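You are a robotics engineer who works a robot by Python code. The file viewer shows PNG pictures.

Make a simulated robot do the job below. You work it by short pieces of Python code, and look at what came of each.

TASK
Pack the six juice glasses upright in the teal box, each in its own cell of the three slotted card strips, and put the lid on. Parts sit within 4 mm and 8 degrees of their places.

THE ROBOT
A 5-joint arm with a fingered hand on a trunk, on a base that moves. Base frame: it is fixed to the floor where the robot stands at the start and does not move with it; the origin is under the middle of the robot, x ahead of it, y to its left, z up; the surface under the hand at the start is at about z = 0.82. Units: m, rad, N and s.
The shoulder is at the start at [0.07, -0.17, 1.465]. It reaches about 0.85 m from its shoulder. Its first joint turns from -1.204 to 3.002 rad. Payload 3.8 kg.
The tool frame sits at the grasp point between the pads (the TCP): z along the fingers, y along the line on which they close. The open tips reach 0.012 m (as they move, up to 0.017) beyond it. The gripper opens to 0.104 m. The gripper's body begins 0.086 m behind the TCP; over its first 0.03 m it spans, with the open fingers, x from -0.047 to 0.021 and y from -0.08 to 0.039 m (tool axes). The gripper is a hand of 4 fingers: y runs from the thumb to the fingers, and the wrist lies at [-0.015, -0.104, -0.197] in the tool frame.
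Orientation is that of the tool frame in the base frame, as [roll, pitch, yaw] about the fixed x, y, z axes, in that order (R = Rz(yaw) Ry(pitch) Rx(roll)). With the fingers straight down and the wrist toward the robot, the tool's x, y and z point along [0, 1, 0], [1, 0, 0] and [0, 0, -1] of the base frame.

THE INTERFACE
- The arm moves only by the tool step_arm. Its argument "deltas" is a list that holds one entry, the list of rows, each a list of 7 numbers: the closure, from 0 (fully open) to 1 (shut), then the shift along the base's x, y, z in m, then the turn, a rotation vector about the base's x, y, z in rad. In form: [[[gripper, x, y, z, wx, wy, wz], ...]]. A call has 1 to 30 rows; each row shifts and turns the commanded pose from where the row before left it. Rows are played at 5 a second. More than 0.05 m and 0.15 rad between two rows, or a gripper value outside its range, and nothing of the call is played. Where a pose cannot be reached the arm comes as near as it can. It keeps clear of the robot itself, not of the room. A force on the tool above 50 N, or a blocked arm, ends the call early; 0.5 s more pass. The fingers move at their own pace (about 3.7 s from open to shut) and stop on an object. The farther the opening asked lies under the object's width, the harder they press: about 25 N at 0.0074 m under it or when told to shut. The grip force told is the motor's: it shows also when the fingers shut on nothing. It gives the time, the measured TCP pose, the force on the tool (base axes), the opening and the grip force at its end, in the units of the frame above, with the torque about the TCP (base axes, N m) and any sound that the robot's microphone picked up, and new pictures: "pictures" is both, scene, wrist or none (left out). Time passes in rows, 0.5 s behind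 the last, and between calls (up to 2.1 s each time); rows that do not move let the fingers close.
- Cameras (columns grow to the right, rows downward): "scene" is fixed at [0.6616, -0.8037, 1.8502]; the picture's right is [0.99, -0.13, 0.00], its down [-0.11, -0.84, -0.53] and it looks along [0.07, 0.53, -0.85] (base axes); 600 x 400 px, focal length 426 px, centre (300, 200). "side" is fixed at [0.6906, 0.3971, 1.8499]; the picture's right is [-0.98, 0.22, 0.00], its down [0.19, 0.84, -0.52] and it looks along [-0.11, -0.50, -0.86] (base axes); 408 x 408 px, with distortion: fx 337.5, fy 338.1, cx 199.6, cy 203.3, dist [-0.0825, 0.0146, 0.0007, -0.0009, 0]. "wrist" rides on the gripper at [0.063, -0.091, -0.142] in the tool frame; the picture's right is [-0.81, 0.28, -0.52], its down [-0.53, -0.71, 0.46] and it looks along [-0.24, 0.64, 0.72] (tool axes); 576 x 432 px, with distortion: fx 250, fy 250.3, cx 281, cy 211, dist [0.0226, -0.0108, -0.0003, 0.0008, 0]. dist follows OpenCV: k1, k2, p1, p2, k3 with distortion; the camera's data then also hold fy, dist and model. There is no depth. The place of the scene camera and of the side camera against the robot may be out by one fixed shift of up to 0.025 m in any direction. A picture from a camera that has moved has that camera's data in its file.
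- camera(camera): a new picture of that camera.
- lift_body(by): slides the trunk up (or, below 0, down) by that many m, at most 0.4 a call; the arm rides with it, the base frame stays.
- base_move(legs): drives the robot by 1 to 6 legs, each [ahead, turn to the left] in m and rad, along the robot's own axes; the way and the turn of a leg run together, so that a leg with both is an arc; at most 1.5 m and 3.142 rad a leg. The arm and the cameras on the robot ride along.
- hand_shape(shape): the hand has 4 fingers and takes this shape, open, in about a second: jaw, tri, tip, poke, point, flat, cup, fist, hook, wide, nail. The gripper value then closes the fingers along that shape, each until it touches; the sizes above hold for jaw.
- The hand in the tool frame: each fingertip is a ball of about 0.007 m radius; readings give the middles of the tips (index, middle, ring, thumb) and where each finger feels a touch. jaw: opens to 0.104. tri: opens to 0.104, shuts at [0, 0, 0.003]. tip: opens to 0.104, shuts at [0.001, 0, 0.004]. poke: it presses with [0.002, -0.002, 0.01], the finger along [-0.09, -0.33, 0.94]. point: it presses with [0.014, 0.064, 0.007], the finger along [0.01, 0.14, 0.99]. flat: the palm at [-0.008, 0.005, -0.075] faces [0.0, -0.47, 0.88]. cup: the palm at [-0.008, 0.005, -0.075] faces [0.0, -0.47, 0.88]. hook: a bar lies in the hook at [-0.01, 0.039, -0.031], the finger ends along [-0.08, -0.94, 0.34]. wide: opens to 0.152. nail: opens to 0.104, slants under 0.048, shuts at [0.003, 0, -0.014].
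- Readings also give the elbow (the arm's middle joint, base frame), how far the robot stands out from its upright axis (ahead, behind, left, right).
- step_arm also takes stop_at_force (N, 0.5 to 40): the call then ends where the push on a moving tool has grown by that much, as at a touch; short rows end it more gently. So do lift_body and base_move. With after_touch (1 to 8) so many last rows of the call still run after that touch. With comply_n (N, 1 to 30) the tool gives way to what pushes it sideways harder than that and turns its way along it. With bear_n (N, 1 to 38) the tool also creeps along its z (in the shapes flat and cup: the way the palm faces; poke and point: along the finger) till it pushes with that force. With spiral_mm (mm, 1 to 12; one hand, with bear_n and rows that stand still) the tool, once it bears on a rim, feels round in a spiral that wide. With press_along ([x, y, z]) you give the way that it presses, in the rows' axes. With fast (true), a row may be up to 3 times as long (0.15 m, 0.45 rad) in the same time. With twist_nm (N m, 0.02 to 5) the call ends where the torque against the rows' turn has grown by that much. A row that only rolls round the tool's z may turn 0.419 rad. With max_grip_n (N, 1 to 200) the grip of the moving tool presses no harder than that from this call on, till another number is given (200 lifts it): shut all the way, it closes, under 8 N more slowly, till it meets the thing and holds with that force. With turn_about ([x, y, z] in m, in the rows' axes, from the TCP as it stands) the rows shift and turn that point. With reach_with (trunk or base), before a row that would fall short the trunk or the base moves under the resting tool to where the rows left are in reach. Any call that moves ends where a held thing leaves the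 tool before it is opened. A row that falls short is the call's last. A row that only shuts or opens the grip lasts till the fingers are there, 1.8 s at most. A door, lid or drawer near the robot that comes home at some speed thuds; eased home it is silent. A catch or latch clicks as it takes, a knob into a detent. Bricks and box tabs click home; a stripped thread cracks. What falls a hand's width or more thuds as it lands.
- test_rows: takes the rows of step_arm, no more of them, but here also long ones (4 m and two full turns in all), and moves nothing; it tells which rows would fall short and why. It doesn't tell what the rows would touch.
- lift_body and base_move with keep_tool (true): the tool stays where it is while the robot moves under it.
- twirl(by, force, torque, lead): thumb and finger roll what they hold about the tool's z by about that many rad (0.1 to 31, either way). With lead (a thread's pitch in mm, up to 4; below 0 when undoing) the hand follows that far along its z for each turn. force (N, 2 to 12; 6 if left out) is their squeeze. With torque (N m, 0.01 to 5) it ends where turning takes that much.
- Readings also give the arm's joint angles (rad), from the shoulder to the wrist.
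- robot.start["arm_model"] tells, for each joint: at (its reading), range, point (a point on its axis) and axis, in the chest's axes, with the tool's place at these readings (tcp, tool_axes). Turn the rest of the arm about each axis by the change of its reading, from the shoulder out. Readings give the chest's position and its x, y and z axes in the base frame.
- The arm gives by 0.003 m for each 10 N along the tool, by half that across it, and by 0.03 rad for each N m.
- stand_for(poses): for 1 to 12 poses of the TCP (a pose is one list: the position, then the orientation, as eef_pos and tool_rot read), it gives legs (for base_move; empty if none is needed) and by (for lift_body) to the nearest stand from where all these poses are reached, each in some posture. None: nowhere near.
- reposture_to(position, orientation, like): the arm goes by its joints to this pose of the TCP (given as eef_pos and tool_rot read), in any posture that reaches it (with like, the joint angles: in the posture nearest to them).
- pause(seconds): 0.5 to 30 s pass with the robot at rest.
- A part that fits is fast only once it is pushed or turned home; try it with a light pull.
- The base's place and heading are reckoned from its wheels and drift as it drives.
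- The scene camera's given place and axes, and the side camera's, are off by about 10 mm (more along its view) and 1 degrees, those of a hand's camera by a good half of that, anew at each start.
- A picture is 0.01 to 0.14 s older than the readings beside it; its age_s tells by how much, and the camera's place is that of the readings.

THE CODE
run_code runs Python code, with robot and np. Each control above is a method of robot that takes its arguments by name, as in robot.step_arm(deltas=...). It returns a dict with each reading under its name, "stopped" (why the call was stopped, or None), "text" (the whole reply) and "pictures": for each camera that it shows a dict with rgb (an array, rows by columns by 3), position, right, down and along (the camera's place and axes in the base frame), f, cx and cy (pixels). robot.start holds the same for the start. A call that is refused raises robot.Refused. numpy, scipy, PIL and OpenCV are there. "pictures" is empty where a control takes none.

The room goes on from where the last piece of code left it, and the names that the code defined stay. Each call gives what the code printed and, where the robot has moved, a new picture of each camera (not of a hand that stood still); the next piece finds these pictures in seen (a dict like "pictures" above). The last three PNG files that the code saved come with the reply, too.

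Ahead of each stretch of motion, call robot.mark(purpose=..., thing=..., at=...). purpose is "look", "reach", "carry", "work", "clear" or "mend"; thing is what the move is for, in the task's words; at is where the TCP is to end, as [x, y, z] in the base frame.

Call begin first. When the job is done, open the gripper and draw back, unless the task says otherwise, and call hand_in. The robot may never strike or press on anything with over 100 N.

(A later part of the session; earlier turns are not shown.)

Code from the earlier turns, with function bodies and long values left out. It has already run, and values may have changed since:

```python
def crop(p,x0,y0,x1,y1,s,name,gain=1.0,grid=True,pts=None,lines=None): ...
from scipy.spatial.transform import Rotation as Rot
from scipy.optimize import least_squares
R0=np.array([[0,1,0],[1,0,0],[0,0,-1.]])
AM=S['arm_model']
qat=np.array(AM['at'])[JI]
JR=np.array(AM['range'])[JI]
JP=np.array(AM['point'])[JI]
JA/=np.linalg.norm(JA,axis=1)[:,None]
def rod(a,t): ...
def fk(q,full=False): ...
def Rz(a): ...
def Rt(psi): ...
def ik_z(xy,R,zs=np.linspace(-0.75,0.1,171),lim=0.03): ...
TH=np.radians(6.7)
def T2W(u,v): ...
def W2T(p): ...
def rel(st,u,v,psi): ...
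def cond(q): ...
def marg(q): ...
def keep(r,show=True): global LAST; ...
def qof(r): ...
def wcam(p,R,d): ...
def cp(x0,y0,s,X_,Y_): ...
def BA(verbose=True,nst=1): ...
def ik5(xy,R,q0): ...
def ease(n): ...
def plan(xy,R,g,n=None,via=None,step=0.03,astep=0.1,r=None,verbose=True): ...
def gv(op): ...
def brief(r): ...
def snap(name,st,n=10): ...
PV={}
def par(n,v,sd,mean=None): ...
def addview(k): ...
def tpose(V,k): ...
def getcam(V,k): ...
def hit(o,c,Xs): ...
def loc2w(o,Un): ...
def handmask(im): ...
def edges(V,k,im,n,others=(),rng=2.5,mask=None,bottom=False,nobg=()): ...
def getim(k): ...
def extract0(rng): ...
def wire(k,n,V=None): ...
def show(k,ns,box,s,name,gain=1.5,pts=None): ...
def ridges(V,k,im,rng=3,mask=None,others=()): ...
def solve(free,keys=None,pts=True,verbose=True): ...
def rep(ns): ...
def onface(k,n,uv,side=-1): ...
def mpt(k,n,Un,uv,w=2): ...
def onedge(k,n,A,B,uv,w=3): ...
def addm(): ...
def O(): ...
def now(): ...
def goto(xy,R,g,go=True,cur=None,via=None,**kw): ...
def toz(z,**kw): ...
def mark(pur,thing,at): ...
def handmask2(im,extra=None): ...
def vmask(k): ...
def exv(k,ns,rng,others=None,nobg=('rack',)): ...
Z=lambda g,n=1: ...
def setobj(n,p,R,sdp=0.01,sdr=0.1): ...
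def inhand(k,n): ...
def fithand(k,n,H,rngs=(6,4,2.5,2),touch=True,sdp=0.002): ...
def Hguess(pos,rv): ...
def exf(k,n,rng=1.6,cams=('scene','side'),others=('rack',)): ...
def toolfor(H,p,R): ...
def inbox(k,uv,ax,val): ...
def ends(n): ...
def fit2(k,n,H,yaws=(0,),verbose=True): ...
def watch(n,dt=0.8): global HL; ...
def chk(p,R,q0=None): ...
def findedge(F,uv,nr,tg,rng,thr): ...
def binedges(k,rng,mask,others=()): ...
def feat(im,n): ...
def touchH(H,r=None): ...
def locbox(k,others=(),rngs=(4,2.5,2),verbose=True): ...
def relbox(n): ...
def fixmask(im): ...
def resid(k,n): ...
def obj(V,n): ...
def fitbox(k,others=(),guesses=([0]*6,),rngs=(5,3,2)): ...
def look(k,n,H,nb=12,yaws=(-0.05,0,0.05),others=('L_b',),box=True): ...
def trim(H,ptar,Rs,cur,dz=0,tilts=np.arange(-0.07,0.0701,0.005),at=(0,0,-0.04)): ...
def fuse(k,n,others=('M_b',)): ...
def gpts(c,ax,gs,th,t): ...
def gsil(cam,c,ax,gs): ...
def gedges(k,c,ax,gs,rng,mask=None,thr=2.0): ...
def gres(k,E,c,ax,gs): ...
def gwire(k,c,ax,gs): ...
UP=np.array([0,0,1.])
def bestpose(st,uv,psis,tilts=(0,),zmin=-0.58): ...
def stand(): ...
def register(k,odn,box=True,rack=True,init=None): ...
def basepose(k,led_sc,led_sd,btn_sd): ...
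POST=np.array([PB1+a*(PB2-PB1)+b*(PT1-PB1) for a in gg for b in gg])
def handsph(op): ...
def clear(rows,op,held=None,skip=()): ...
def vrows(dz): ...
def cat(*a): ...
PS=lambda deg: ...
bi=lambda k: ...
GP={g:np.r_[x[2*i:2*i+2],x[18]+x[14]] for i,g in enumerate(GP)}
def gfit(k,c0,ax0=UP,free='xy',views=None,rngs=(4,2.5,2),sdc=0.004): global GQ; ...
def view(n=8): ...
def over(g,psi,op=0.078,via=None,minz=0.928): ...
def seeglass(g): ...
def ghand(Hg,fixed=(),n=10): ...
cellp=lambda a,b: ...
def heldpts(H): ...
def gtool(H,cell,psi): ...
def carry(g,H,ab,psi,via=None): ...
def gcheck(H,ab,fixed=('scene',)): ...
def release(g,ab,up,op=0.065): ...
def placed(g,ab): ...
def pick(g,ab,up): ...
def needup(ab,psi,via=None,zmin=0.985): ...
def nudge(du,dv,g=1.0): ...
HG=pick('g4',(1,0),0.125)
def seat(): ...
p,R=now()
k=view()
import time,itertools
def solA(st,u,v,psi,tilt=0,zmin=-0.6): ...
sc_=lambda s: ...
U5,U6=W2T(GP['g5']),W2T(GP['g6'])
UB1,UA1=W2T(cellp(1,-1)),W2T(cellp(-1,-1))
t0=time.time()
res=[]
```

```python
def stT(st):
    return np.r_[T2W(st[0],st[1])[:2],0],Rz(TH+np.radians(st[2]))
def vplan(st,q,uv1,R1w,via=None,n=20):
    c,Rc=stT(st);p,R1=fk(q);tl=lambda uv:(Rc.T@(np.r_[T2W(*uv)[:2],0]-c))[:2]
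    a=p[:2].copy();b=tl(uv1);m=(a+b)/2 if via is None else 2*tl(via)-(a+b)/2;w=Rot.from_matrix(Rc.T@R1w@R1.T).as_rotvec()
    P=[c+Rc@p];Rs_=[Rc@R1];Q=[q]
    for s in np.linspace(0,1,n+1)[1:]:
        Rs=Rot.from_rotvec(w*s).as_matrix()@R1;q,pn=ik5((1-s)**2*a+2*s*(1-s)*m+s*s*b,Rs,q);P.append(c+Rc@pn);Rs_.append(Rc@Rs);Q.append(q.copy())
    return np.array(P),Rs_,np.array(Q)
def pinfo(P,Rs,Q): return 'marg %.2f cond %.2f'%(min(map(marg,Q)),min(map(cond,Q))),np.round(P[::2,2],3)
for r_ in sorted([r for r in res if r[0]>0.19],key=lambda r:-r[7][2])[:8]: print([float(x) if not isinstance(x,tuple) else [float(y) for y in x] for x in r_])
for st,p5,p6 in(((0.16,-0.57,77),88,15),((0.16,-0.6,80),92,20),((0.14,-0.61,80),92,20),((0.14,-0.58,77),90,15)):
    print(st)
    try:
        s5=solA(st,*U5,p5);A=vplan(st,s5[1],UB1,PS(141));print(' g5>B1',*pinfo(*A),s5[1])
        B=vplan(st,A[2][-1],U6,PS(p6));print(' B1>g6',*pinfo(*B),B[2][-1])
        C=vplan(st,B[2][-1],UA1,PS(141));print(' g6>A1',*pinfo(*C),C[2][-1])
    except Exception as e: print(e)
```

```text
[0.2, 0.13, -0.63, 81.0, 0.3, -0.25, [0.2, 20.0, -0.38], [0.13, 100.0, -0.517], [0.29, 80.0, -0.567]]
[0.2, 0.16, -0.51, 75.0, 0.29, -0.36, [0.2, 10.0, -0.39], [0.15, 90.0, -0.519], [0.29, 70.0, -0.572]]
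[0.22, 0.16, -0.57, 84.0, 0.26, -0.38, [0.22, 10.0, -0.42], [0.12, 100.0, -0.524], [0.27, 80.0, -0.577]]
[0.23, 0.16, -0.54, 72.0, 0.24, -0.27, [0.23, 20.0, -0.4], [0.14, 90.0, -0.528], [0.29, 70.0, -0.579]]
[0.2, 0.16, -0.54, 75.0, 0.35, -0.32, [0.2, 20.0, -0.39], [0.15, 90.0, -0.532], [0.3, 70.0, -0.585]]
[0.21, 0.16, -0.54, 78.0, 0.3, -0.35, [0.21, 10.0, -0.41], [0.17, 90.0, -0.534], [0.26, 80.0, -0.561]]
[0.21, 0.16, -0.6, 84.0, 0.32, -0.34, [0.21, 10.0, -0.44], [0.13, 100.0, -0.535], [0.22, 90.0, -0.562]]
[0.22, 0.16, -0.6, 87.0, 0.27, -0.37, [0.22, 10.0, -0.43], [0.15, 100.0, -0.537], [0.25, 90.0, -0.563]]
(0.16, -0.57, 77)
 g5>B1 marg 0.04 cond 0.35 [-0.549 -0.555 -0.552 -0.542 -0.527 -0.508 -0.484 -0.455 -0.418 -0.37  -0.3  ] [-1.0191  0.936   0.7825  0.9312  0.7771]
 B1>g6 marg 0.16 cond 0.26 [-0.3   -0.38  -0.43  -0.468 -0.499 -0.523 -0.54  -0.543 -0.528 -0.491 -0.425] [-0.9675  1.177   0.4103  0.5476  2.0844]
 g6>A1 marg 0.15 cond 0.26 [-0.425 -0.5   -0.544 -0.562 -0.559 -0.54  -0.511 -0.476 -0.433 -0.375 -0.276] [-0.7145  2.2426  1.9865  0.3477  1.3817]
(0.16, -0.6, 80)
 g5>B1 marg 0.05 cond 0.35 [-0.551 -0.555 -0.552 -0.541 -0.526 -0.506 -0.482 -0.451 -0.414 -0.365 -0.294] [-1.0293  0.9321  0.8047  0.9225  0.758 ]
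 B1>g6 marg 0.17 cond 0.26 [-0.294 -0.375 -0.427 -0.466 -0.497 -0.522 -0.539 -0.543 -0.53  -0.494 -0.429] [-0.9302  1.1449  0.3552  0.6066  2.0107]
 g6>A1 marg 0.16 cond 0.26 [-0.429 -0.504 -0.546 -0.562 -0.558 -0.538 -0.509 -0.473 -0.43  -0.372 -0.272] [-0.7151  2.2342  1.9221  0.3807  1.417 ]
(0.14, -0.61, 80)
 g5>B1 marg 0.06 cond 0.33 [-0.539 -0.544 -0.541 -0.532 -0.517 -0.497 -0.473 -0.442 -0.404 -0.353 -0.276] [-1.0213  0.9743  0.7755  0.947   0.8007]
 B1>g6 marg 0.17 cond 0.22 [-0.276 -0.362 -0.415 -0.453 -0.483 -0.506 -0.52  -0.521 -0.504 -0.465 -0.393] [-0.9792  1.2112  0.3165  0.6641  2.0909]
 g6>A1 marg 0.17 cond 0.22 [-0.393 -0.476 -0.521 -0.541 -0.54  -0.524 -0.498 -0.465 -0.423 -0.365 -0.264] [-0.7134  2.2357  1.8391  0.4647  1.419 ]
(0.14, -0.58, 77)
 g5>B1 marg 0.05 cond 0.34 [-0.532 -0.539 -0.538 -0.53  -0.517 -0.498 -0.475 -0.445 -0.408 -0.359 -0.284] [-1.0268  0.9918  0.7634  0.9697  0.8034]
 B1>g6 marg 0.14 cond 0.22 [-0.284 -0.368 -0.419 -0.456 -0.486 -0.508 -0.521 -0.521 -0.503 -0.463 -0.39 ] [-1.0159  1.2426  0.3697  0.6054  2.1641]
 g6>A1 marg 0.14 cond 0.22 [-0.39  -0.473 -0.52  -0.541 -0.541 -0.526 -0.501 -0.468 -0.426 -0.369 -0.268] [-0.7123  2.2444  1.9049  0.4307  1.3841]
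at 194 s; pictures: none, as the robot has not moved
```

```python
def solBr(st,u,v,psi,tilt=0):
    x_,y_,a=rel(st,u,v,psi);o={}
    for z,q in ik_z((x_,y_),Rt(a)@rod([1,0,0],tilt),zs=np.linspace(-0.6,0.0,31),lim=0):
        br='A' if (q[0]<0.2 and q[1]>0.8) else ('B' if q[0]<1.2 else 'C')
        s=min(marg(q)+0.05,cond(q))
        if br not in o or s>o[br][0]: o[br]=(s,z,q)
    return o
UL=W2T(PV['lid'][:3]);UX=W2T(obj(PV,'box')[0]);print(UL,UX)
t0=time.time();out=[]
for tilt in(-0.5,-0.25,0,0.25,0.5):
  for su in(0.02,0.1,0.15,0.2):
    for sv in np.arange(-0.9,0.31,0.06):
        bp={};bq={}
        for h in range(-20,170,5):
            st=(su,sv,h)
            for br,s in solBr(st,*UL,-2.4,tilt).items():
                if -0.53<s[1]<-0.15 and s[0]>bp.get(br,(0,))[0]: bp[br]=(round(s[0],2),h,round(s[1],2))
            for ps_ in(0,180):
              for br,s in solBr(st,*UX,ps_,tilt).items():
                if -0.48<s[1]<-0.12 and s[0]>bq.get(br,(0,))[0]: bq[br]=(round(s[0],2),h,round(s[1],2),ps_)
        out.append((tilt,su,round(sv,2),bp,bq))
print(time.time()-t0)
fl=lambda t:[float(x) for x in t]
for br in 'AB':
  for tilt in(-0.5,-0.25,0,0.25,0.5):
    L=[(min(o[3][br][0],o[4][br][0]),o[1],o[2],o[3][br],o[4][br]) for o in out if o[0]==tilt and br in o[3] and br in o[4]]
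    for l in sorted(L,reverse=True)[:3]: print(br,tilt,fl(l[:3]),fl(l[3]),fl(l[4]))
for tilt in(-0.5,-0.25,0,0.25,0.5):
    print('A pick',tilt,[(o[1],float(o[2]),fl(o[3]['A'])) for o in out if o[0]==tilt and 'A' in o[3] and o[3]['A'][0]>0.12 and o[1]>=0.15])
    print('A place',tilt,[(o[1],float(o[2]),fl(o[4]['A'])) for o in out if o[0]==tilt and 'A' in o[4] and o[4]['A'][0]>0.12 and o[1]>=0.15])
```

```text
[ 0.8917 -0.5938] [ 0.5499 -0.1422]
14.457348346710205
A -0.5 [0.28, 0.2, -0.84] [0.28, 80.0, -0.34] [0.34, 140.0, -0.4, 0.0]
A -0.5 [0.28, 0.15, -0.54] [0.28, 40.0, -0.28] [0.33, 100.0, -0.28, 180.0]
A -0.5 [0.28, 0.15, -0.84] [0.28, 80.0, -0.34] [0.34, 140.0, -0.42, 0.0]
A -0.25 [0.27, 0.2, -0.66] [0.27, 55.0, -0.41] [0.3, 110.0, -0.3, 180.0]
A -0.25 [0.25, 0.2, -0.3] [0.29, 15.0, -0.27] [0.25, 60.0, -0.29, 180.0]
A -0.25 [0.25, 0.2, -0.78] [0.28, 70.0, -0.43] [0.25, 125.0, -0.43, 0.0]
A 0 [0.2, 0.15, -0.3] [0.21, 70.0, -0.47] [0.2, 90.0, -0.46, 0.0]
A 0 [0.18, 0.15, -0.36] [0.18, 75.0, -0.5] [0.18, 65.0, -0.34, 180.0]
A 0 [0.15, 0.15, -0.42] [0.15, 80.0, -0.52] [0.19, 70.0, -0.3, 180.0]
B -0.5 [0.18, 0.02, -0.84] [0.18, 75.0, -0.22] [0.2, 140.0, -0.35, 0.0]
B -0.5 [0.1, 0.2, -0.48] [0.14, 20.0, -0.23] [0.1, 150.0, -0.43, 180.0]
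B -0.5 [0.09, 0.15, -0.84] [0.1, 130.0, -0.52] [0.09, 130.0, -0.22, 0.0]
B -0.25 [0.25, 0.15, -0.84] [0.25, 70.0, -0.37] [0.26, 135.0, -0.46, 0.0]
B -0.25 [0.21, 0.2, -0.9] [0.21, 75.0, -0.33] [0.23, 145.0, -0.38, 0.0]
B -0.25 [0.21, 0.1, -0.84] [0.21, 75.0, -0.43] [0.27, 135.0, -0.44, 0.0]
B 0 [0.17, 0.15, -0.84] [0.17, 60.0, -0.15] [0.21, 125.0, -0.46, 0.0]
B 0 [0.15, 0.2, -0.78] [0.15, 60.0, -0.51] [0.16, 115.0, -0.45, 0.0]
B 0 [0.15, 0.2, -0.9] [0.15, 70.0, -0.45] [0.2, 135.0, -0.16, 0.0]
B 0.25 [0.17, 0.15, -0.84] [0.22, 55.0, -0.18] [0.17, 115.0, -0.42, 0.0]
B 0.25 [0.12, 0.2, -0.9] [0.12, 60.0, -0.19] [0.14, 135.0, -0.17, 0.0]
B 0.25 [0.09, 0.15, -0.72] [0.17, 40.0, -0.17] [0.09, 95.0, -0.46, 0.0]
B 0.5 [0.03, 0.2, -0.66] [0.03, 25.0, -0.44] [0.07, 55.0, -0.41, 180.0]
A pick -0.5 [(0.15, -0.9, [0.31, 85.0, -0.33]), (0.15, -0.84, [0.28, 80.0, -0.34]), (0.15, -0.78, [0.25, 70.0, -0.3]), (0.15, -0.72, [0.22, 60.0, -0.25]), (0.15, -0.66, [0.23, 55.0, -0.27]), (0.15, -0.6, [0.24, 45.0, -0.25]), (0.15, -0.54, [0.28, 40.0, -0.28]), (0.15, -0.42, [0.2, 30.0, -0.35]), (0.15, -0.36, [0.25, 20.0, -0.19]), (0.15, -0.3, [0.27, 20.0, -0.19]), (0.15, -0.24, [0.26, 20.0, -0.19]), (0.15, -0.18, [0.25, 20.0, -0.2]), (0.15, -0.12, [0.24, 20.0, -0.18]), (0.15, -0.06, [0.21, 35.0, -0.29]), (0.2, -0.9, [0.32, 90.0, -0.38]), (0.2, -0.84, [0.28, 80.0, -0.34]), (0.2, -0.78, [0.23, 75.0, -0.34]), (0.2, -0.72, [0.2, 65.0, -0.3]), (0.2, -0.66, [0.19, 55.0, -0.26]), (0.2, -0.6, [0.2, 45.0, -0.24]), (0.2, -0.54, [0.22, 35.0, -0.24]), (0.2, -0.42, [0.23, 25.0, -0.33]), (0.2, -0.36, [0.24, 15.0, -0.18]), (0.2, -0.3, [0.27, 15.0, -0.18]), (0.2, -0.24, [0.25, 15.0, -0.19]), (0.2, -0.18, [0.24, 15.0, -0.21]), (0.2, -0.12, [0.25, 15.0, -0.21]), (0.2, -0.06, [0.23, 15.0, -0.18]), (0.2, -0.0, [0.2, 30.0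, -0.26])]
A place -0.5 [(0.15, -0.84, [0.34, 140.0, -0.42, 0.0]), (0.15, -0.78, [0.33, 135.0, -0.45, 0.0]), (0.15, -0.72, [0.28, 130.0, -0.45, 0.0]), (0.15, -0.66, [0.13, 125.0, -0.44, 0.0]), (0.15, -0.6, [0.31, 110.0, -0.27, 180.0]), (0.15, -0.54, [0.33, 100.0, -0.28, 180.0]), (0.15, -0.48, [0.32, 90.0, -0.28, 180.0]), (0.15, -0.42, [0.32, 80.0, -0.26, 180.0]), (0.15, -0.36, [0.21, 75.0, -0.3, 180.0]), (0.15, -0.24, [0.23, 55.0, -0.26, 180.0]), (0.15, -0.18, [0.17, 45.0, -0.24, 180.0]), (0.15, 0.24, [0.16, -5.0, -0.44, 0.0]), (0.15, 0.3, [0.21, -5.0, -0.45, 0.0]), (0.2, -0.84, [0.34, 140.0, -0.4, 0.0]), (0.2, -0.78, [0.23, 135.0, -0.42, 0.0]), (0.2, -0.72, [0.24, 135.0, -0.48, 0.0]), (0.2, -0.66, [0.31, 120.0, -0.29, 180.0]), (0.2, -0.6, [0.35, 105.0, -0.27, 180.0]), (0.2, -0.54, [0.34, 95.0, -0.26, 180.0]), (0.2, -0.48, [0.33, 90.0, -0.29, 180.0]), (0.2, -0.42, [0.33, 80.0, -0.26, 180.0]), (0.2, -0.36, [0.24, 75.0, -0.3, 180.0]), (0.2, -0.3, [0.25, 65.0, -0.28, 180.0]), (0.2, -0.24, [0.23, 55.0, -0.26, 180.0]), (0.2, -0.18, [0.16, 45.0, -0.24, 180.0]), (0.2, 0.24, [0.2, -10.0, -0.43, 0.0]), (0.2, 0.3, [0.25, -10.0, -0.44, 0.0])]
A pick -0.25 [(0.15, -0.9, [0.25, 80.0, -0.41]), (0.15, -0.84, [0.25, 75.0, -0.43]), (0.15, -0.78, [0.25, 65.0, -0.39]), (0.15, -0.72, [0.25, 60.0, -0.41]), (0.15, -0.66, [0.23, 55.0, -0.43]), (0.15, -0.6, [0.19, 55.0, -0.47]), (0.15, -0.42, [0.15, 40.0, -0.37]), (0.15, -0.36, [0.2, 35.0, -0.35]), (0.15, -0.3, [0.25, 25.0, -0.3]), (0.15, -0.24, [0.3, 15.0, -0.22]), (0.15, -0.18, [0.29, 20.0, -0.24]), (0.15, -0.12, [0.25, 30.0, -0.28]), (0.2, -0.9, [0.28, 80.0, -0.41]), (0.2, -0.84, [0.29, 75.0, -0.42]), (0.2, -0.78, [0.28, 70.0, -0.43]), (0.2, -0.72, [0.28, 60.0, -0.39]), (0.2, -0.66, [0.27, 55.0, -0.41]), (0.2, -0.6, [0.24, 50.0, -0.43]), (0.2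, -0.42, [0.15, 35.0, -0.37]), (0.2, -0.36, [0.22, 25.0, -0.33]), (0.2, -0.3, [0.29, 15.0, -0.27]), (0.2, -0.24, [0.33, 15.0, -0.27]), (0.2, -0.18, [0.32, 15.0, -0.26]), (0.2, -0.12, [0.29, 20.0, -0.28]), (0.2, -0.06, [0.25, 30.0, -0.31])]
A place -0.25 [(0.15, -0.78, [0.26, 125.0, -0.47, 0.0]), (0.15, -0.72, [0.27, 120.0, -0.47, 0.0]), (0.15, -0.66, [0.26, 110.0, -0.26, 180.0]), (0.15, -0.6, [0.3, 100.0, -0.28, 180.0]), (0.15, -0.54, [0.32, 90.0, -0.27, 180.0]), (0.15, -0.48, [0.24, 85.0, -0.31, 180.0]), (0.15, -0.42, [0.29, 75.0, -0.29, 180.0]), (0.15, -0.36, [0.22, 65.0, -0.24, 180.0]), (0.15, 0.18, [0.15, -5.0, -0.29, 0.0]), (0.15, 0.24, [0.26, -15.0, -0.22, 0.0]), (0.15, 0.3, [0.3, -15.0, -0.26, 0.0]), (0.2, -0.78, [0.25, 125.0, -0.43, 0.0]), (0.2, -0.72, [0.24, 125.0, -0.3, 180.0]), (0.2, -0.66, [0.3, 110.0, -0.3, 180.0]), (0.2, -0.6, [0.32, 100.0, -0.3, 180.0]), (0.2, -0.54, [0.33, 90.0, -0.27, 180.0]), (0.2, -0.48, [0.29, 85.0, -0.31, 180.0]), (0.2, -0.42, [0.3, 75.0, -0.28, 180.0]), (0.2, -0.36, [0.24, 70.0, -0.32, 180.0]), (0.2, -0.3, [0.25, 60.0, -0.29, 180.0]), (0.2, 0.24, [0.21, -15.0, -0.29, 0.0]), (0.2, 0.3, [0.28, -20.0, -0.26, 0.0])]
A pick 0 [(0.15, -0.42, [0.15, 80.0, -0.52]), (0.15, -0.36, [0.18, 75.0, -0.5]), (0.15, -0.3, [0.21, 70.0, -0.47]), (0.15, -0.24, [0.22, 70.0, -0.41]), (0.15, -0.18, [0.16, 60.0, -0.35]), (0.2, -0.42, [0.14, 65.0, -0.52]), (0.2, -0.36, [0.17, 60.0, -0.51]), (0.2, -0.3, [0.19, 55.0, -0.49]), (0.2, -0.24, [0.23, 55.0, -0.48]), (0.2, -0.18, [0.26, 60.0, -0.45]), (0.2, -0.12, [0.2, 50.0, -0.38])]
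A place 0 [(0.15, -0.72, [0.19, 110.0, -0.24, 180.0]), (0.15, -0.66, [0.24, 100.0, -0.27, 180.0]), (0.15, -0.6, [0.28, 90.0, -0.26, 180.0]), (0.15, -0.54, [0.25, 85.0, -0.3, 180.0]), (0.15, -0.48, [0.2, 75.0, -0.25, 180.0]), (0.15, -0.42, [0.19, 70.0, -0.3, 180.0]), (0.15, -0.36, [0.18, 65.0, -0.34, 180.0]), (0.15, -0.3, [0.2, 90.0, -0.46, 0.0]), (0.15, 0.12, [0.17, 5.0, -0.35, 0.0]), (0.15, 0.18, [0.26, -5.0, -0.33, 0.0]), (0.15, 0.24, [0.32, -10.0, -0.32, 0.0]), (0.15, 0.3, [0.33, -10.0, -0.34, 0.0]), (0.2, -0.78, [0.15, 130.0, -0.28, 180.0]), (0.2, -0.72, [0.23, 110.0, -0.28, 180.0]), (0.2, -0.66, [0.28, 100.0, -0.28, 180.0]), (0.2, -0.6, [0.26, 90.0, -0.24, 180.0]), (0.2, -0.54, [0.29, 85.0, -0.28, 180.0]), (0.2, -0.48, [0.28, 80.0, -0.32, 180.0]), (0.2, -0.42, [0.23, 75.0, -0.34, 180.0]), (0.2, -0.36, [0.14, 70.0, -0.37, 180.0]), (0.2, -0.3, [0.13, 60.0, -0.35, 180.0]), (0.2, 0.18, [0.2, -5.0, -0.35, 0.0]), (0.2, 0.24, [0.3, -15.0, -0.32, 0.0]), (0.2, 0.3, [0.35, -15.0, -0.34, 0.0])]
A pick 0.25 []
A place 0.25 [(0.15, -0.66, [0.13, 90.0, -0.26, 180.0]), (0.2, -0.72, [0.16, 100.0, -0.28, 180.0]), (0.2, -0.66, [0.16, 95.0, -0.32, 180.0]), (0.2, -0.6, [0.16, 90.0, -0.34, 180.0]), (0.2, -0.54, [0.13, 85.0, -0.36, 180.0])]
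A pick 0.5 []
A place 0.5 []
at 194 s; pictures: none, as the robot has not moved
```

```python
def detJ(q):
    p,R,pts,ax=fk(q,True);return np.linalg.det(np.vstack([np.cross(ax,p-pts).T[:2]/0.3,ax.T]))
print('now',detJ(qof(LAST)),'A1',detJ(np.array([-0.7123,2.2444,1.9049,0.4307,1.3841])))
def allsol(st,uv,psi,tilt):
    x_,y_,a=rel(st,*uv,psi)
    return [(round(float(z),3),np.round(q,2),round(float(marg(q)),2),round(float(cond(q)),2),round(float(detJ(q)),2)) for z,q in ik_z((x_,y_),Rt(a)@rod([1,0,0],tilt),zs=np.linspace(-0.6,0.0,61),lim=0)]
for st,uv,psi,tilt in(((0.15,-0.66,55),UL,-2.4,-0.25),((0.15,-0.66,110),UX,180,-0.25),((0.15,-0.72,60),UL,-2.4,-0.25),((0.15,-0.72,120),UX,0,-0.25),((0.15,-0.3,70),UL,-2.4,0),((0.15,-0.3,90),UX,0,0),((0.15,-0.54,40),UL,-2.4,-0.5),((0.15,-0.54,100),UX,180,-0.5),((0.2,-0.3,15),UL,-2.4,-0.25),((0.2,-0.3,60),UX,180,-0.25),((0.15,-0.36,35),UL,-2.4,-0.25),((0.15,-0.36,65),UX,180,-0.25),((0.15,-0.36,75),UL,-2.4,0),((0.15,-0.36,65),UX,180,0),((0.2,-0.18,60),UL,-2.4,0),((0.15,0.18,-5),UX,0,0)):
    print(st,uv,psi,tilt,allsol(st,uv,psi,tilt))
print(rod([1,0,0],-0.25)@[0,0,1],(PS(0)@rod([1,0,0],-0.25))[:,2])
```

```text
now -0.8071922070317925 A1 -0.48341478992713166
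(0.15, -0.66, 55) [ 0.8917 -0.5938] -2.4 -0.25 [(-0.43, array([ 0.02,  0.8 ,  1.49, -1.07,  1.17]), 0.93, 0.23, 0.5)]
(0.15, -0.66, 110) [ 0.5499 -0.1422] 180 -0.25 [(-0.262, array([-0.9 ,  1.81,  0.87,  1.56,  0.89]), 0.25, 0.26, -0.63)]
(0.15, -0.72, 60) [ 0.8917 -0.5938] -2.4 -0.25 [(-0.41, array([ 0.07,  0.82,  1.5 , -1.18,  1.2 ]), 0.83, 0.25, 0.51)]
(0.15, -0.72, 120) [ 0.5499 -0.1422] 0 -0.25 [(-0.47, array([-0.  ,  0.82,  1.29, -1.69,  1.92]), 0.32, 0.27, 0.71)]
(0.15, -0.3, 70) [ 0.8917 -0.5938] -2.4 0 [(-0.472, array([-0.99,  1.11,  0.55,  0.32,  2.19]), 0.16, 0.22, -0.54)]
(0.15, -0.3, 90) [ 0.5499 -0.1422] 0 0 [(-0.46, array([-0.92,  0.89,  2.35, -1.66,  2.24]), 0.17, 0.2, 0.29)]
(0.15, -0.54, 40) [ 0.8917 -0.5938] -2.4 -0.5 [(-0.278, array([ 0.04,  0.96,  1.86, -1.14,  1.11]), 0.65, 0.28, 0.37)]
(0.15, -0.54, 100) [ 0.5499 -0.1422] 180 -0.5 [(-0.284, array([-0.87,  1.73,  1.14,  1.57,  0.77]), 0.28, 0.36, -0.78)]
(0.2, -0.3, 15) [ 0.8917 -0.5938] -2.4 -0.25 [(-0.272, array([-0.91,  2.29,  1.64, -0.39,  2.51]), 0.24, 0.3, -0.53)]
(0.2, -0.3, 60) [ 0.5499 -0.1422] 180 -0.25 [(-0.288, array([-0.9 ,  2.37,  1.98,  0.91,  0.59]), 0.2, 0.27, -0.37), (-0.045, array([-0.19,  2.36,  1.99,  1.42,  1.08]), 0.2, 0.24, 0.3)]
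(0.15, -0.36, 35) [ 0.8917 -0.5938] -2.4 -0.25 [(-0.352, array([-0.97,  1.88,  1.51, -0.46,  2.38]), 0.19, 0.2, -0.51)]
(0.15, -0.36, 65) [ 0.5499 -0.1422] 180 -0.25 [(-0.245, array([-0.82,  2.33,  1.75,  1.16,  0.69]), 0.24, 0.22, -0.31), (-0.059, array([-0.35,  2.35,  1.73,  1.51,  1.03]), 0.21, 0.22, 0.26)]
(0.15, -0.36, 75) [ 0.8917 -0.5938] -2.4 0 [(-0.502, array([-0.99,  1.06,  0.65,  0.18,  2.22]), 0.16, 0.18, -0.5)]
(0.15, -0.36, 65) [ 0.5499 -0.1422] 180 0 [(-0.341, array([-1.01,  2.44,  1.84,  0.73,  0.61]), 0.13, 0.38, -0.54)]
(0.2, -0.18, 60) [ 0.8917 -0.5938] -2.4 0 [(-0.023, array([ 1.98,  1.69,  0.82, -1.82, -0.71]), 0.18, 0.38, -1.03), (-0.448, array([-0.93,  1.12,  0.4 ,  0.53,  2.02]), 0.23, 0.26, -0.56)]
(0.15, 0.18, -5) [ 0.5499 -0.1422] 0 0 [(-0.332, array([-0.89,  2.24,  2.27, -0.63,  2.17]), 0.24, 0.26, -0.4)]
[0.     0.2474 0.9689] [ 0.2457  0.0289 -0.9689]
at 194 s; pictures: none, as the robot has not moved
```

```python
def bestany(st,uv,psi,tilt,zlo,zhi=-0.15):
    x_,y_,a=rel(st,*uv,psi);b=None
    for z,q in ik_z((x_,y_),Rt(a)@rod([1,0,0],tilt),zs=np.linspace(-0.56,-0.12,23),lim=0):
        if zlo<z<zhi and q[0]<1.2:
            s=min(marg(q)+0.04,cond(q))
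            if b is None or s>b[0]: b=(round(float(s),3),round(float(z),3),np.round(q,2),round(float(detJ(q)),2))
    return b
t0=time.time();out2=[]
for tilt in(-0.6,-0.45,-0.3,-0.2,-0.1,0,0.1):
  for su in(0.08,0.12,0.16,0.2):
    for sv in np.arange(-0.9,0.21,0.04):
        for h in range(-10,150,4):
            st=(su,sv,h);a=bestany(st,UX,0,tilt,-0.485)
            if a is None: continue
            b=bestany(st,UL,-2.4,tilt,-0.54)
            if b is None: continue
            out2.append((min(a[0],b[0]),tilt,su,round(float(sv),2),h,b,a))
print(time.time()-t0,len(out2))
for tilt in(-0.6,-0.45,-0.3,-0.2,-0.1,0,0.1):
    for o in sorted([o for o in out2 if o[1]==tilt],key=lambda o:-o[0])[:4]: print(o)
```

```text
9.309921979904175 121
(0.174, -0.6, 0.12, -0.86, 134, (0.174, -0.309, array([-0.25,  2.02,  1.2 , -0.44, -1.26]), -0.26), (0.188, -0.236, array([ 0.13,  1.24,  1.02, -1.78,  1.71]), 0.33))
(0.134, -0.6, 0.2, -0.82, 142, (0.134, -0.287, array([-1.01,  2.14,  1.58, -0.73, -1.09]), -0.32), (0.305, -0.408, array([-0.08,  1.  ,  0.94, -1.74,  2.05]), 0.84))
(0.132, -0.6, 0.08, -0.78, 126, (0.132, -0.29, array([-0.02,  1.97,  1.18, -0.56, -1.33]), -0.24), (0.246, -0.317, array([-0.07,  1.14,  1.24, -1.8 ,  1.87]), 0.64))
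(0.122, -0.6, 0.12, -0.7, 126, (0.175, -0.251, array([-0.44,  2.02,  1.47, -0.89, -1.24]), -0.27), (0.122, -0.394, array([-0.3 ,  1.02,  1.47, -1.93,  2.11]), 0.87))
(0.271, -0.45, 0.2, -0.78, 134, (0.276, -0.369, array([-0.27,  2.12,  1.5 , -0.77, -1.25]), -0.35), (0.271, -0.439, array([-0.05,  0.92,  1.14, -1.78,  2.04]), 0.79))
(0.201, -0.45, 0.12, -0.7, 122, (0.201, -0.37, array([-0.08,  2.12,  1.24, -0.75, -1.25]), -0.38), (0.218, -0.42, array([-0.19,  0.95,  1.44, -1.83,  2.02]), 0.79))
(0.18, -0.45, 0.16, -0.7, 126, (0.279, -0.351, array([-0.2 ,  2.15,  1.45, -0.88, -1.21]), -0.38), (0.18, -0.442, array([-0.22,  0.91,  1.44, -1.87,  2.09]), 0.83))
(0.144, -0.45, 0.2, -0.7, 130, (0.196, -0.329, array([ 0.31,  2.19,  1.62, -1.01, -1.15]), -0.44), (0.144, -0.46, array([-0.24,  0.87,  1.44, -1.9 ,  2.16]), 0.85))
(0.208, -0.3, 0.2, -0.78, 126, (0.256, -0.488, array([-0.62,  2.23,  1.19, -0.58, -1.28]), -0.32), (0.208, -0.407, array([ 0.11,  0.89,  1.27, -1.84,  1.87]), 0.56))
(0.143, -0.3, 0.2, -0.66, 122, (0.203, -0.432, array([-0.56,  2.28,  1.41, -0.93, -1.2 ]), -0.31), (0.143, -0.467, array([-0.21,  0.8 ,  1.6 , -1.9 ,  2.09]), 0.74))
(0.065, -0.3, 0.16, -0.62, 114, (0.148, -0.448, array([ 0.56,  2.25,  1.22, -0.86, -1.29]), -0.53), (0.065, -0.424, array([-0.23,  0.85,  1.79, -1.98,  2.01]), 0.64))
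(0.061, -0.3, 0.16, -0.74, 118, (0.061, -0.53, array([-1.08,  0.84,  0.87, -0.54,  2.7 ]), 0.23), (0.072, -0.35, array([ 0.12,  0.93,  1.51, -1.97,  1.77]), 0.42))
(0.076, -0.2, 0.08, -0.54, 98, (0.076, -0.496, array([-0.69,  0.89,  0.11,  0.21,  2.22]), -0.23), (0.202, -0.421, array([-0.21,  0.84,  1.88, -1.84,  1.82]), 0.57))
(0.055, -0.2, 0.08, -0.58, 102, (0.055, -0.498, array([-0.81,  0.89,  0.27,  0.09,  2.35]), -0.17), (0.279, -0.442, array([-0.16,  0.82,  1.72, -1.77,  1.83]), 0.63))
(0.055, -0.2, 0.2, -0.62, 114, (0.142, -0.509, array([ 0.4 ,  2.35,  1.17, -0.83, -1.26]), -0.54), (0.055, -0.441, array([-0.18,  0.77,  1.81, -1.99,  1.99]), 0.59))
(0.052, -0.2, 0.08, -0.62, 106, (0.052, -0.478, array([-1.06,  0.93,  0.55, -0.06,  2.59]), -0.15), (0.278, -0.462, array([-0.1 ,  0.81,  1.54, -1.68,  1.83]), 0.68))
(0.215, -0.1, 0.08, -0.34, 78, (0.215, -0.4, array([-0.96,  1.11,  0.24,  0.49,  2.28]), -0.37), (0.236, -0.409, array([-0.47,  0.84,  2.29, -1.81,  1.77]), 0.38))
(0.187, -0.1, 0.08, -0.38, 82, (0.187, -0.426, array([-0.95,  1.07,  0.29,  0.4 ,  2.3 ]), -0.37), (0.235, -0.42, array([-0.41,  0.81,  2.2 , -1.81,  1.76]), 0.43))
(0.18, -0.1, 0.08, -0.3, 74, (0.18, -0.362, array([-0.98,  1.17,  0.18,  0.6 ,  2.28]), -0.32), (0.198, -0.402, array([-0.54,  0.89,  2.36, -1.79,  1.78]), 0.34))
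(0.162, -0.1, 0.08, -0.42, 90, (0.162, -0.428, array([-0.94,  0.98,  0.16,  0.45,  2.34]), -0.32), (0.27, -0.472, array([-0.45,  0.8 ,  2.01, -1.68,  1.89]), 0.54))
(0.179, 0, 0.12, -0.38, 86, (0.179, -0.457, array([-1.01,  0.97,  0.32,  0.44,  2.33]), -0.42), (0.235, -0.472, array([-0.49,  0.72,  2.14, -1.71,  1.83]), 0.44))
(0.177, 0, 0.12, -0.34, 82, (0.177, -0.433, array([-1.01,  1.02,  0.26,  0.53,  2.3 ]), -0.41), (0.236, -0.455, array([-0.56,  0.76,  2.24, -1.73,  1.83]), 0.39))
(0.164, 0, 0.12, -0.3, 78, (0.164, -0.4, array([-1.03,  1.07,  0.19,  0.63,  2.29]), -0.38), (0.223, -0.442, array([-0.63,  0.8 ,  2.33, -1.72,  1.85]), 0.33))
(0.154, 0, 0.12, -0.34, 78, (0.154, -0.445, array([-1.04,  1.08,  0.42,  0.42,  2.3 ]), -0.48), (0.201, -0.422, array([-0.45,  0.73,  2.32, -1.85,  1.7 ]), 0.34))
(0.138, 0.1, 0.2, -0.38, 90, (0.138, -0.539, array([-0.95,  0.79,  0.35,  0.4 ,  2.22]), -0.43), (0.167, -0.454, array([-0.53,  0.61,  2.32, -1.88,  1.86]), 0.33))
(0.135, 0.1, 0.2, -0.34, 90, (0.135, -0.502, array([-0.93,  0.78,  0.13,  0.61,  2.2 ]), -0.4), (0.177, -0.458, array([-0.69,  0.67,  2.38, -1.8 ,  1.98]), 0.3))
(0.106, 0.1, 0.16, -0.3, 82, (0.106, -0.425, array([-1.09,  0.97,  0.22,  0.68,  2.31]), -0.42), (0.206, -0.478, array([-0.7 ,  0.7 ,  2.29, -1.64,  1.88]), 0.32))
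(0.094, 0.1, 0.2, -0.34, 86, (0.159, -0.52, array([-0.96,  0.83,  0.31,  0.47,  2.19]), -0.45), (0.094, -0.427, array([-0.59,  0.64,  2.46, -1.93,  1.85]), 0.27))
at 194 s; pictures: none, as the robot has not moved
```

```python
def cond6(q):
    p,R,pts,ax=fk(q,True);return np.linalg.svd(np.vstack([np.cross(ax,p-pts).T/0.3,ax.T]))[1][-1]
def fkN(Q):
    n=len(Q);R=np.tile(np.eye(3),(n,1,1));t=np.zeros((n,3))
    for i in range(5):
        Ri=Rot.from_rotvec(np.outer(Q[:,i]-qat[i],JA[i]/np.linalg.norm(JA[i]))).as_matrix();t=np.einsum('nij,nj->ni',R,JP[i]-Ri@JP[i])+t;R=R@Ri
    return R@np.array(AM['tcp'])+t,R@R0
def optpath(qa,qb,upt=None,zmin=-0.5,N=16,wl=10,mg=0.12,extra=None,init=None,wq=0.05):
    Q0=np.linspace(qa,qb,N+1) if init is None else init
    def f(x):
        Q=np.vstack([qa,x.reshape(-1,5),qb]);P,R=fkN(Q)
        dr=Rot.from_matrix(R[1:]@R[:-1].transpose(0,2,1)).as_rotvec()
        e=[np.diff(P,axis=0).ravel()*3,dr.ravel()*0.6,np.diff(Q,axis=0).ravel()*wq,np.diff(P,2,axis=0).ravel()*6,np.diff(Q,2,axis=0).ravel()*0.5,np.maximum(zmin-P[:,2],0)*40,
           np.maximum(JR[:,0]+mg-Q,0).ravel()*10,np.maximum(Q-JR[:,1]+mg,0).ravel()*10]
        if upt is not None: e.append((R@upt)[:,:2].ravel()*wl)
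        if extra: e.append(extra(P,R,Q))
        return np.concatenate(e)
    s=least_squares(f,Q0[1:-1].ravel(),max_nfev=150);Q=np.vstack([qa,s.x.reshape(-1,5),qb]);return Q,s.cost
def showpath(st,Q,upt):
    P,R=fkN(Q);h=Rz(np.radians(st[2]));Pw=P@h.T+[st[0],st[1],0];Rw=h@R
    for p,r,q in zip(Pw,Rw,Q): print(np.round(p,3),'psi %.0f'%np.degrees(np.arctan2(r[1,1],r[0,1])),'tilt',np.round((r@upt)[:2],2),np.round(q,2),'c6 %.2f det %.2f'%(cond6(q),detJ(q)))
for st,tilt in(((0.09,-0.35,79),-0.08),):
    a=bestany(st,UL,-2.4,tilt,-0.54);b=bestany(st,UX,0,tilt,-0.49);print(a,b)
    upt=(PS(0)@rod([1,0,0],tilt)).T@UP
    Q,c_=optpath(a[2],b[2],upt,-0.51);print(c_);showpath(st,Q,upt)
```

```text
(0.206, -0.422, array([-0.96,  1.09,  0.3 ,  0.44,  2.28]), -0.39) (0.214, -0.412, array([-0.45,  0.81,  2.29, -1.83,  1.75]), 0.38)
0.13861647578769076
[ 0.893 -0.589 -0.422] psi -2 tilt [-0.   -0.01] [-0.96  1.09  0.3   0.44  2.28] c6 0.21 det -0.40
[ 0.896 -0.552 -0.443] psi -1 tilt [ 0. -0.] [-0.98  1.12  0.46  0.3   2.29] c6 0.21 det -0.43
[ 0.893 -0.515 -0.462] psi 0 tilt [0. 0.] [-1.    1.14  0.61  0.16  2.3 ] c6 0.21 det -0.44
[ 0.885 -0.477 -0.477] psi 1 tilt [0. 0.] [-1.01  1.17  0.75  0.04  2.32] c6 0.22 det -0.43
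[ 0.873 -0.438 -0.489] psi 3 tilt [0. 0.] [-1.02  1.19  0.89 -0.09  2.32] c6 0.22 det -0.41
[ 0.856 -0.401 -0.499] psi 4 tilt [0. 0.] [-1.03  1.22  1.02 -0.2   2.33] c6 0.22 det -0.38
[ 0.836 -0.365 -0.506] psi 6 tilt [ 0. -0.] [-1.03  1.24  1.15 -0.32  2.32] c6 0.22 det -0.33
[ 0.812 -0.331 -0.509] psi 8 tilt [-0. -0.] [-1.03  1.26  1.28 -0.43  2.31] c6 0.21 det -0.28
[ 0.784 -0.3   -0.51 ] psi 9 tilt [-0. -0.] [-1.03  1.28  1.42 -0.55  2.31] c6 0.19 det -0.21
[ 0.751 -0.275 -0.51 ] psi 10 tilt [-0.  0.] [-1.02  1.28  1.55 -0.68  2.29] c6 0.17 det -0.13
[ 0.716 -0.254 -0.508] psi 11 tilt [-0. -0.] [-0.99  1.26  1.68 -0.81  2.24] c6 0.17 det -0.03
[ 0.68  -0.235 -0.504] psi 11 tilt [-0. -0.] [-0.94  1.21  1.81 -0.95  2.17] c6 0.18 det 0.08
[ 0.645 -0.216 -0.496] psi 11 tilt [-0. -0.] [-0.88  1.13  1.92 -1.1   2.08] c6 0.20 det 0.20
[ 0.613 -0.198 -0.484] psi 10 tilt [-0. -0.] [-0.79  1.05  2.03 -1.26  1.98] c6 0.23 det 0.29
[ 0.586 -0.179 -0.465] psi 7 tilt [-0. -0.] [-0.69  0.96  2.13 -1.44  1.89] c6 0.27 det 0.37
[ 0.565 -0.16  -0.441] psi 4 tilt [-0. -0.] [-0.58  0.88  2.22 -1.64  1.82] c6 0.31 det 0.39
[ 0.549 -0.141 -0.411] psi 0 tilt [ 0. -0.] [-0.45  0.81  2.29 -1.83  1.75] c6 0.34 det 0.37
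at 194 s; pictures: none, as the robot has not moved
```

```python
PT=(POST@Rz(TH));print(PT.min(0),PT.max(0),len(PT))
from scipy.spatial import cKDTree
PTREE=cKDTree(PT)
for zz in(0.83,0.9,0.95,1.0,1.05,1.08):
    s=PT[np.abs(PT[:,2]-zz)<0.012];s=s[s[:,1]<s[:,1].min()+0.03];print(zz,s.min(0),s.max(0))
def lidpts(tilt):
    X=np.array([[a,b,c] for a in(-0.072,0,0.072) for b in(-0.106,-0.053,0,0.053,0.106) for c in(-0.074,) ]);return X@(Rt(0)@rod([1,0,0],tilt))
def mkextra(st,tilt,zc=1.485,cl=0.03):
    LP=lidpts(tilt);h=Rz(np.radians(st[2]))
    def ex(P,R,Q):
        X=((P[:,None]+np.einsum('nij,kj->nki',R,LP))@h.T+[st[0],st[1],zc]).reshape(-1,3)
        du=(0.635+(X[:,2]-0.82)*0.57)-X[:,0];dv=-0.27-X[:,1];dz=X[:,2]-1.085
        d=np.maximum(np.maximum(du*0.87,dv),dz)
        return np.maximum(cl-d,0)*15
    return ex
st,tilt=(0.09,-0.35,79),-0.08
Q2,c_=optpath(a[2],b[2],upt,-0.53,extra=mkextra(st,tilt),init=Q);print(c_);showpath(st,Q2,upt)
```

```text
[ 0.641  -0.2852  0.8237] [0.875  0.1564 1.0856] 1600
0.83 [ 0.641  -0.2556  0.825 ] [ 0.653  -0.233   0.8384]
0.9 [ 0.679  -0.2644  0.8918] [ 0.6947 -0.241   0.9119]
0.95 [ 0.7055 -0.27    0.9385] [ 0.7213 -0.2466  0.9587]
1.0 [ 0.7359 -0.2756  0.992 ] [ 0.7479 -0.253   1.0054]
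1.05 [ 0.7625 -0.282   1.0387] [ 0.7783 -0.2586  1.0589]
1.08 [ 0.7815 -0.2852  1.0721] [ 0.7935 -0.2626  1.0856]
0.7853640261961099
[ 0.893 -0.589 -0.422] psi -2 tilt [-0.   -0.01] [-0.96  1.09  0.3   0.44  2.28] c6 0.21 det -0.40
[ 0.894 -0.564 -0.439] psi -0 tilt [ 0. -0.] [-0.95  1.1   0.39  0.36  2.25] c6 0.20 det -0.42
[ 0.892 -0.539 -0.456] psi 1 tilt [-0. -0.] [-0.94  1.1   0.48  0.28  2.23] c6 0.20 det -0.43
[ 0.887 -0.513 -0.473] psi 2 tilt [-0. -0.] [-0.94  1.11  0.58  0.18  2.22] c6 0.20 det -0.43
[ 0.877 -0.486 -0.491] psi 2 tilt [-0. -0.] [-0.95  1.11  0.7   0.06  2.23] c6 0.21 det -0.41
[ 0.86  -0.459 -0.508] psi 1 tilt [-0. -0.] [-0.97  1.12  0.86 -0.1   2.26] c6 0.22 det -0.35
[ 0.827 -0.43  -0.526] psi -2 tilt [-0. -0.] [-1.01  1.13  1.07 -0.31  2.33] c6 0.23 det -0.24
[ 0.767 -0.401 -0.54 ] psi -7 tilt [-0.02  0.01] [-1.06  1.12  1.37 -0.65  2.42] c6 0.25 det 0.01
[ 0.654 -0.375 -0.537] psi -17 tilt [-0.03  0.01] [-1.05  1.01  1.78 -1.15  2.48] c6 0.29 det 0.35
[ 0.566 -0.338 -0.5  ] psi -20 tilt [0. 0.] [-1.03  0.94  2.12 -1.49  2.46] c6 0.29 det 0.37
[ 0.531 -0.308 -0.467] psi -22 tilt [ 0. -0.] [-0.95  0.88  2.29 -1.72  2.39] c6 0.30 det 0.37
[ 0.521 -0.281 -0.445] psi -20 tilt [ 0. -0.] [-0.86  0.86  2.37 -1.84  2.3 ] c6 0.30 det 0.35
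[ 0.521 -0.253 -0.431] psi -16 tilt [ 0. -0.] [-0.78  0.86  2.39 -1.88  2.2 ] c6 0.30 det 0.34
[ 0.526 -0.226 -0.423] psi -11 tilt [ 0. -0.] [-0.71  0.86  2.39 -1.89  2.09] c6 0.30 det 0.34
[ 0.533 -0.198 -0.418] psi -7 tilt [-0.  0.] [-0.62  0.85  2.37 -1.88  1.98] c6 0.31 det 0.35
[ 0.541 -0.17  -0.414] psi -3 tilt [ 0. -0.] [-0.54  0.83  2.33 -1.86  1.86] c6 0.33 det 0.36
[ 0.549 -0.141 -0.411] psi 0 tilt [ 0. -0.] [-0.45  0.81  2.29 -1.83  1.75] c6 0.34 det 0.37
at 194 s; pictures: none, as the robot has not moved
```

```python
for st in((0.14,-0.6,78),(0.15,-0.66,83),(0.16,-0.69,86),(0.16,-0.72,89)):
    for tilt in(-0.15,-0.25,-0.35,-0.45,-0.55):
        a_=[s for s in allsol(st,UL,-2.4,tilt) if s[1][0]<1.2 and s[1][4]>0]
        pl=max([(bestany((st[0],st[1],h),UX,0,tilt,-0.475) or (0,),h) for h in range(90,150,2)],key=lambda t:t[0][0])
        pk=[(h,b_[0],b_[1]) for h in range(40,100,5) for b_ in[bestany((st[0],st[1],h),UL,-2.4,tilt,-0.5)] if b_ and b_[2][4]>0]
        print(st,tilt,'pick here',a_,'\n    place',pl,'\n    pick h',pk)
```

```text
(0.14, -0.6, 78) -0.15 pick here [] 
    place ((0.195, -0.45, array([-0.14,  0.76,  1.75, -1.85,  1.86]), 0.59), 106) 
    pick h [(40, 0.13, -0.463)]
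(0.14, -0.6, 78) -0.25 pick here [] 
    place ((0.209, -0.464, array([-0.27,  0.82,  1.72, -1.84,  2.02]), 0.7), 112) 
    pick h [(40, 0.176, -0.38), (45, 0.191, -0.426), (50, 0.189, -0.457), (55, 0.176, -0.479), (60, 0.159, -0.494), (75, 0.017, -0.485)]
(0.14, -0.6, 78) -0.35 pick here [] 
    place ((0.15, -0.453, array([-0.36,  0.87,  1.74, -1.9 ,  2.12]), 0.76), 116) 
    pick h [(40, 0.195, -0.303), (45, 0.249, -0.351), (50, 0.254, -0.382), (55, 0.207, -0.404), (60, 0.144, -0.418), (65, 0.074, -0.428)]
(0.14, -0.6, 78) -0.45 pick here [] 
    place ((0.149, -0.466, array([-0.47,  0.88,  1.68, -1.9 ,  2.26]), 0.88), 122) 
    pick h [(40, 0.177, -0.229), (45, 0.265, -0.282), (50, 0.254, -0.316), (55, 0.152, -0.34), (60, 0.056, -0.364)]
(0.14, -0.6, 78) -0.55 pick here [] 
    place ((0.141, -0.475, array([-0.56,  0.87,  1.61, -1.91,  2.37]), 0.98), 128) 
    pick h [(40, 0.132, -0.153), (45, 0.22, -0.218), (50, 0.177, -0.257), (55, 0.05, -0.298)]
(0.15, -0.66, 83) -0.15 pick here [] 
    place ((0.227, -0.447, array([-0.01,  0.76,  1.58, -1.82,  1.83]), 0.58), 110) 
    pick h [(40, 0.098, -0.3), (45, 0.159, -0.406), (50, 0.167, -0.465)]
(0.15, -0.66, 83) -0.25 pick here [(-0.519, array([-0.75,  1.08,  1.22, -0.73,  2.17]), 0.4, 0.09, 0.31)] 
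    place ((0.26, -0.468, array([-0.14,  0.81,  1.53, -1.79,  1.97]), 0.72), 116) 
    pick h [(45, 0.172, -0.322), (50, 0.222, -0.387), (55, 0.229, -0.43), (60, 0.212, -0.461), (65, 0.187, -0.484)]
(0.15, -0.66, 83) -0.35 pick here [(-0.462, array([-1.13,  1.37,  1.45, -0.9 ,  2.62]), 0.02, 0.07, 0.22)] 
    place ((0.21, -0.459, array([-0.23,  0.86,  1.55, -1.84,  2.07]), 0.79), 120) 
    pick h [(45, 0.139, -0.236), (50, 0.244, -0.314), (55, 0.293, -0.361), (60, 0.244, -0.394), (65, 0.188, -0.418), (70, 0.143, -0.437), (75, 0.108, -0.451), (80, 0.08, -0.459)]
(0.15, -0.66, 83) -0.45 pick here [] 
    place ((0.225, -0.475, array([-0.34,  0.87,  1.47, -1.82,  2.19]), 0.91), 126) 
    pick h [(50, 0.213, -0.246), (55, 0.265, -0.298), (60, 0.198, -0.336), (65, 0.136, -0.368), (70, 0.102, -0.395), (75, 0.094, -0.418)]
(0.15, -0.66, 83) -0.55 pick here [] 
    place ((0.178, -0.467, array([-0.41,  0.89,  1.45, -1.87,  2.27]), 0.98), 130) 
    pick h [(50, 0.159, -0.177), (55, 0.196, -0.242), (60, 0.129, -0.292), (65, 0.097, -0.339), (70, 0.11, -0.377)]
(0.16, -0.69, 86) -0.15 pick here [] 
    place ((0.243, -0.472, array([ 0.02,  0.76,  1.42, -1.73,  1.86]), 0.63), 114) 
    pick h [(45, 0.127, -0.323), (50, 0.179, -0.414), (55, 0.184, -0.469)]
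(0.16, -0.69, 86) -0.25 pick here [(-0.53, array([-0.72,  1.04,  1.21, -0.76,  2.16]), 0.43, 0.11, 0.39)] 
    place ((0.264, -0.461, array([-0.07,  0.82,  1.45, -1.78,  1.95]), 0.7), 118) 
    pick h [(45, 0.037, -0.192), (50, 0.197, -0.333), (55, 0.244, -0.394), (60, 0.242, -0.435), (65, 0.218, -0.466), (70, 0.19, -0.49)]
(0.16, -0.69, 86) -0.35 pick here [(-0.475, array([-1.01,  1.26,  1.43, -0.94,  2.49]), 0.14, 0.1, 0.34)] 
    place ((0.221, -0.454, array([-0.16,  0.86,  1.47, -1.83,  2.03]), 0.77), 122) 
    pick h [(50, 0.166, -0.253), (55, 0.269, -0.324), (60, 0.294, -0.37), (65, 0.234, -0.403), (70, 0.187, -0.429), (75, 0.153, -0.449), (80, 0.128, -0.464), (85, 0.109, -0.474), (90, 0.072, -0.479)]
(0.16, -0.69, 86) -0.45 pick here [] 
    place ((0.246, -0.473, array([-0.27,  0.88,  1.38, -1.8 ,  2.16]), 0.9), 128) 
    pick h [(50, 0.092, -0.163), (55, 0.23, -0.26), (60, 0.247, -0.312), (65, 0.19, -0.352), (70, 0.149, -0.384), (75, 0.131, -0.41), (80, 0.124, -0.43)]
(0.16, -0.69, 86) -0.55 pick here [] 
    place ((0.205, -0.466, array([-0.34,  0.9 ,  1.36, -1.84,  2.23]), 0.98), 132) 
    pick h [(55, 0.173, -0.197), (60, 0.181, -0.262), (65, 0.138, -0.313), (70, 0.129, -0.356), (75, 0.139, -0.387)]
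(0.16, -0.72, 89) -0.15 pick here [] 
    place ((0.237, -0.471, array([ 0.09,  0.77,  1.3 , -1.68,  1.83]), 0.62), 116) 
    pick h [(50, 0.153, -0.348), (55, 0.192, -0.428), (60, 0.189, -0.48)]
(0.16, -0.72, 89) -0.25 pick here [(-0.543, array([-0.64,  0.99,  1.12, -0.75,  2.11]), 0.52, 0.13, 0.45)] 
    place ((0.273, -0.461, array([-0.  ,  0.82,  1.33, -1.73,  1.92]), 0.69), 120) 
    pick h [(50, 0.101, -0.244), (55, 0.221, -0.349), (60, 0.255, -0.406), (65, 0.241, -0.447), (70, 0.214, -0.478)]
(0.16, -0.72, 89) -0.35 pick here [(-0.489, array([-0.89,  1.17,  1.36, -0.94,  2.38]), 0.26, 0.13, 0.44)] 
    place ((0.277, -0.455, array([-0.09,  0.87,  1.34, -1.77,  2.  ]), 0.77), 124) 
    pick h [(55, 0.198, -0.273), (60, 0.296, -0.34), (65, 0.282, -0.384), (70, 0.232, -0.418), (75, 0.195, -0.444), (80, 0.168, -0.465), (85, 0.148, -0.48), (90, 0.132, -0.491), (95, 0.117, -0.497)]
(0.16, -0.72, 89) -0.45 pick here [(-0.453, array([-1.07,  1.31,  1.49, -1.08,  2.6 ]), 0.08, 0.14, 0.47)] 
    place ((0.309, -0.474, array([-0.2 ,  0.88,  1.25, -1.74,  2.12]), 0.9), 130) 
    pick h [(55, 0.133, -0.194), (60, 0.249, -0.278), (65, 0.243, -0.33), (70, 0.199, -0.369), (75, 0.171, -0.4), (80, 0.157, -0.424), (85, 0.15, -0.442), (90, 0.098, -0.455)]
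(0.16, -0.72, 89) -0.55 pick here [] 
    place ((0.272, -0.467, array([-0.27,  0.9 ,  1.23, -1.78,  2.19]), 0.98), 134) 
    pick h [(60, 0.189, -0.22), (65, 0.185, -0.284), (70, 0.162, -0.332), (75, 0.159, -0.37), (80, 0.165, -0.397), (85, 0.079, -0.416)]
at 194 s; pictures: none, as the robot has not moved
```

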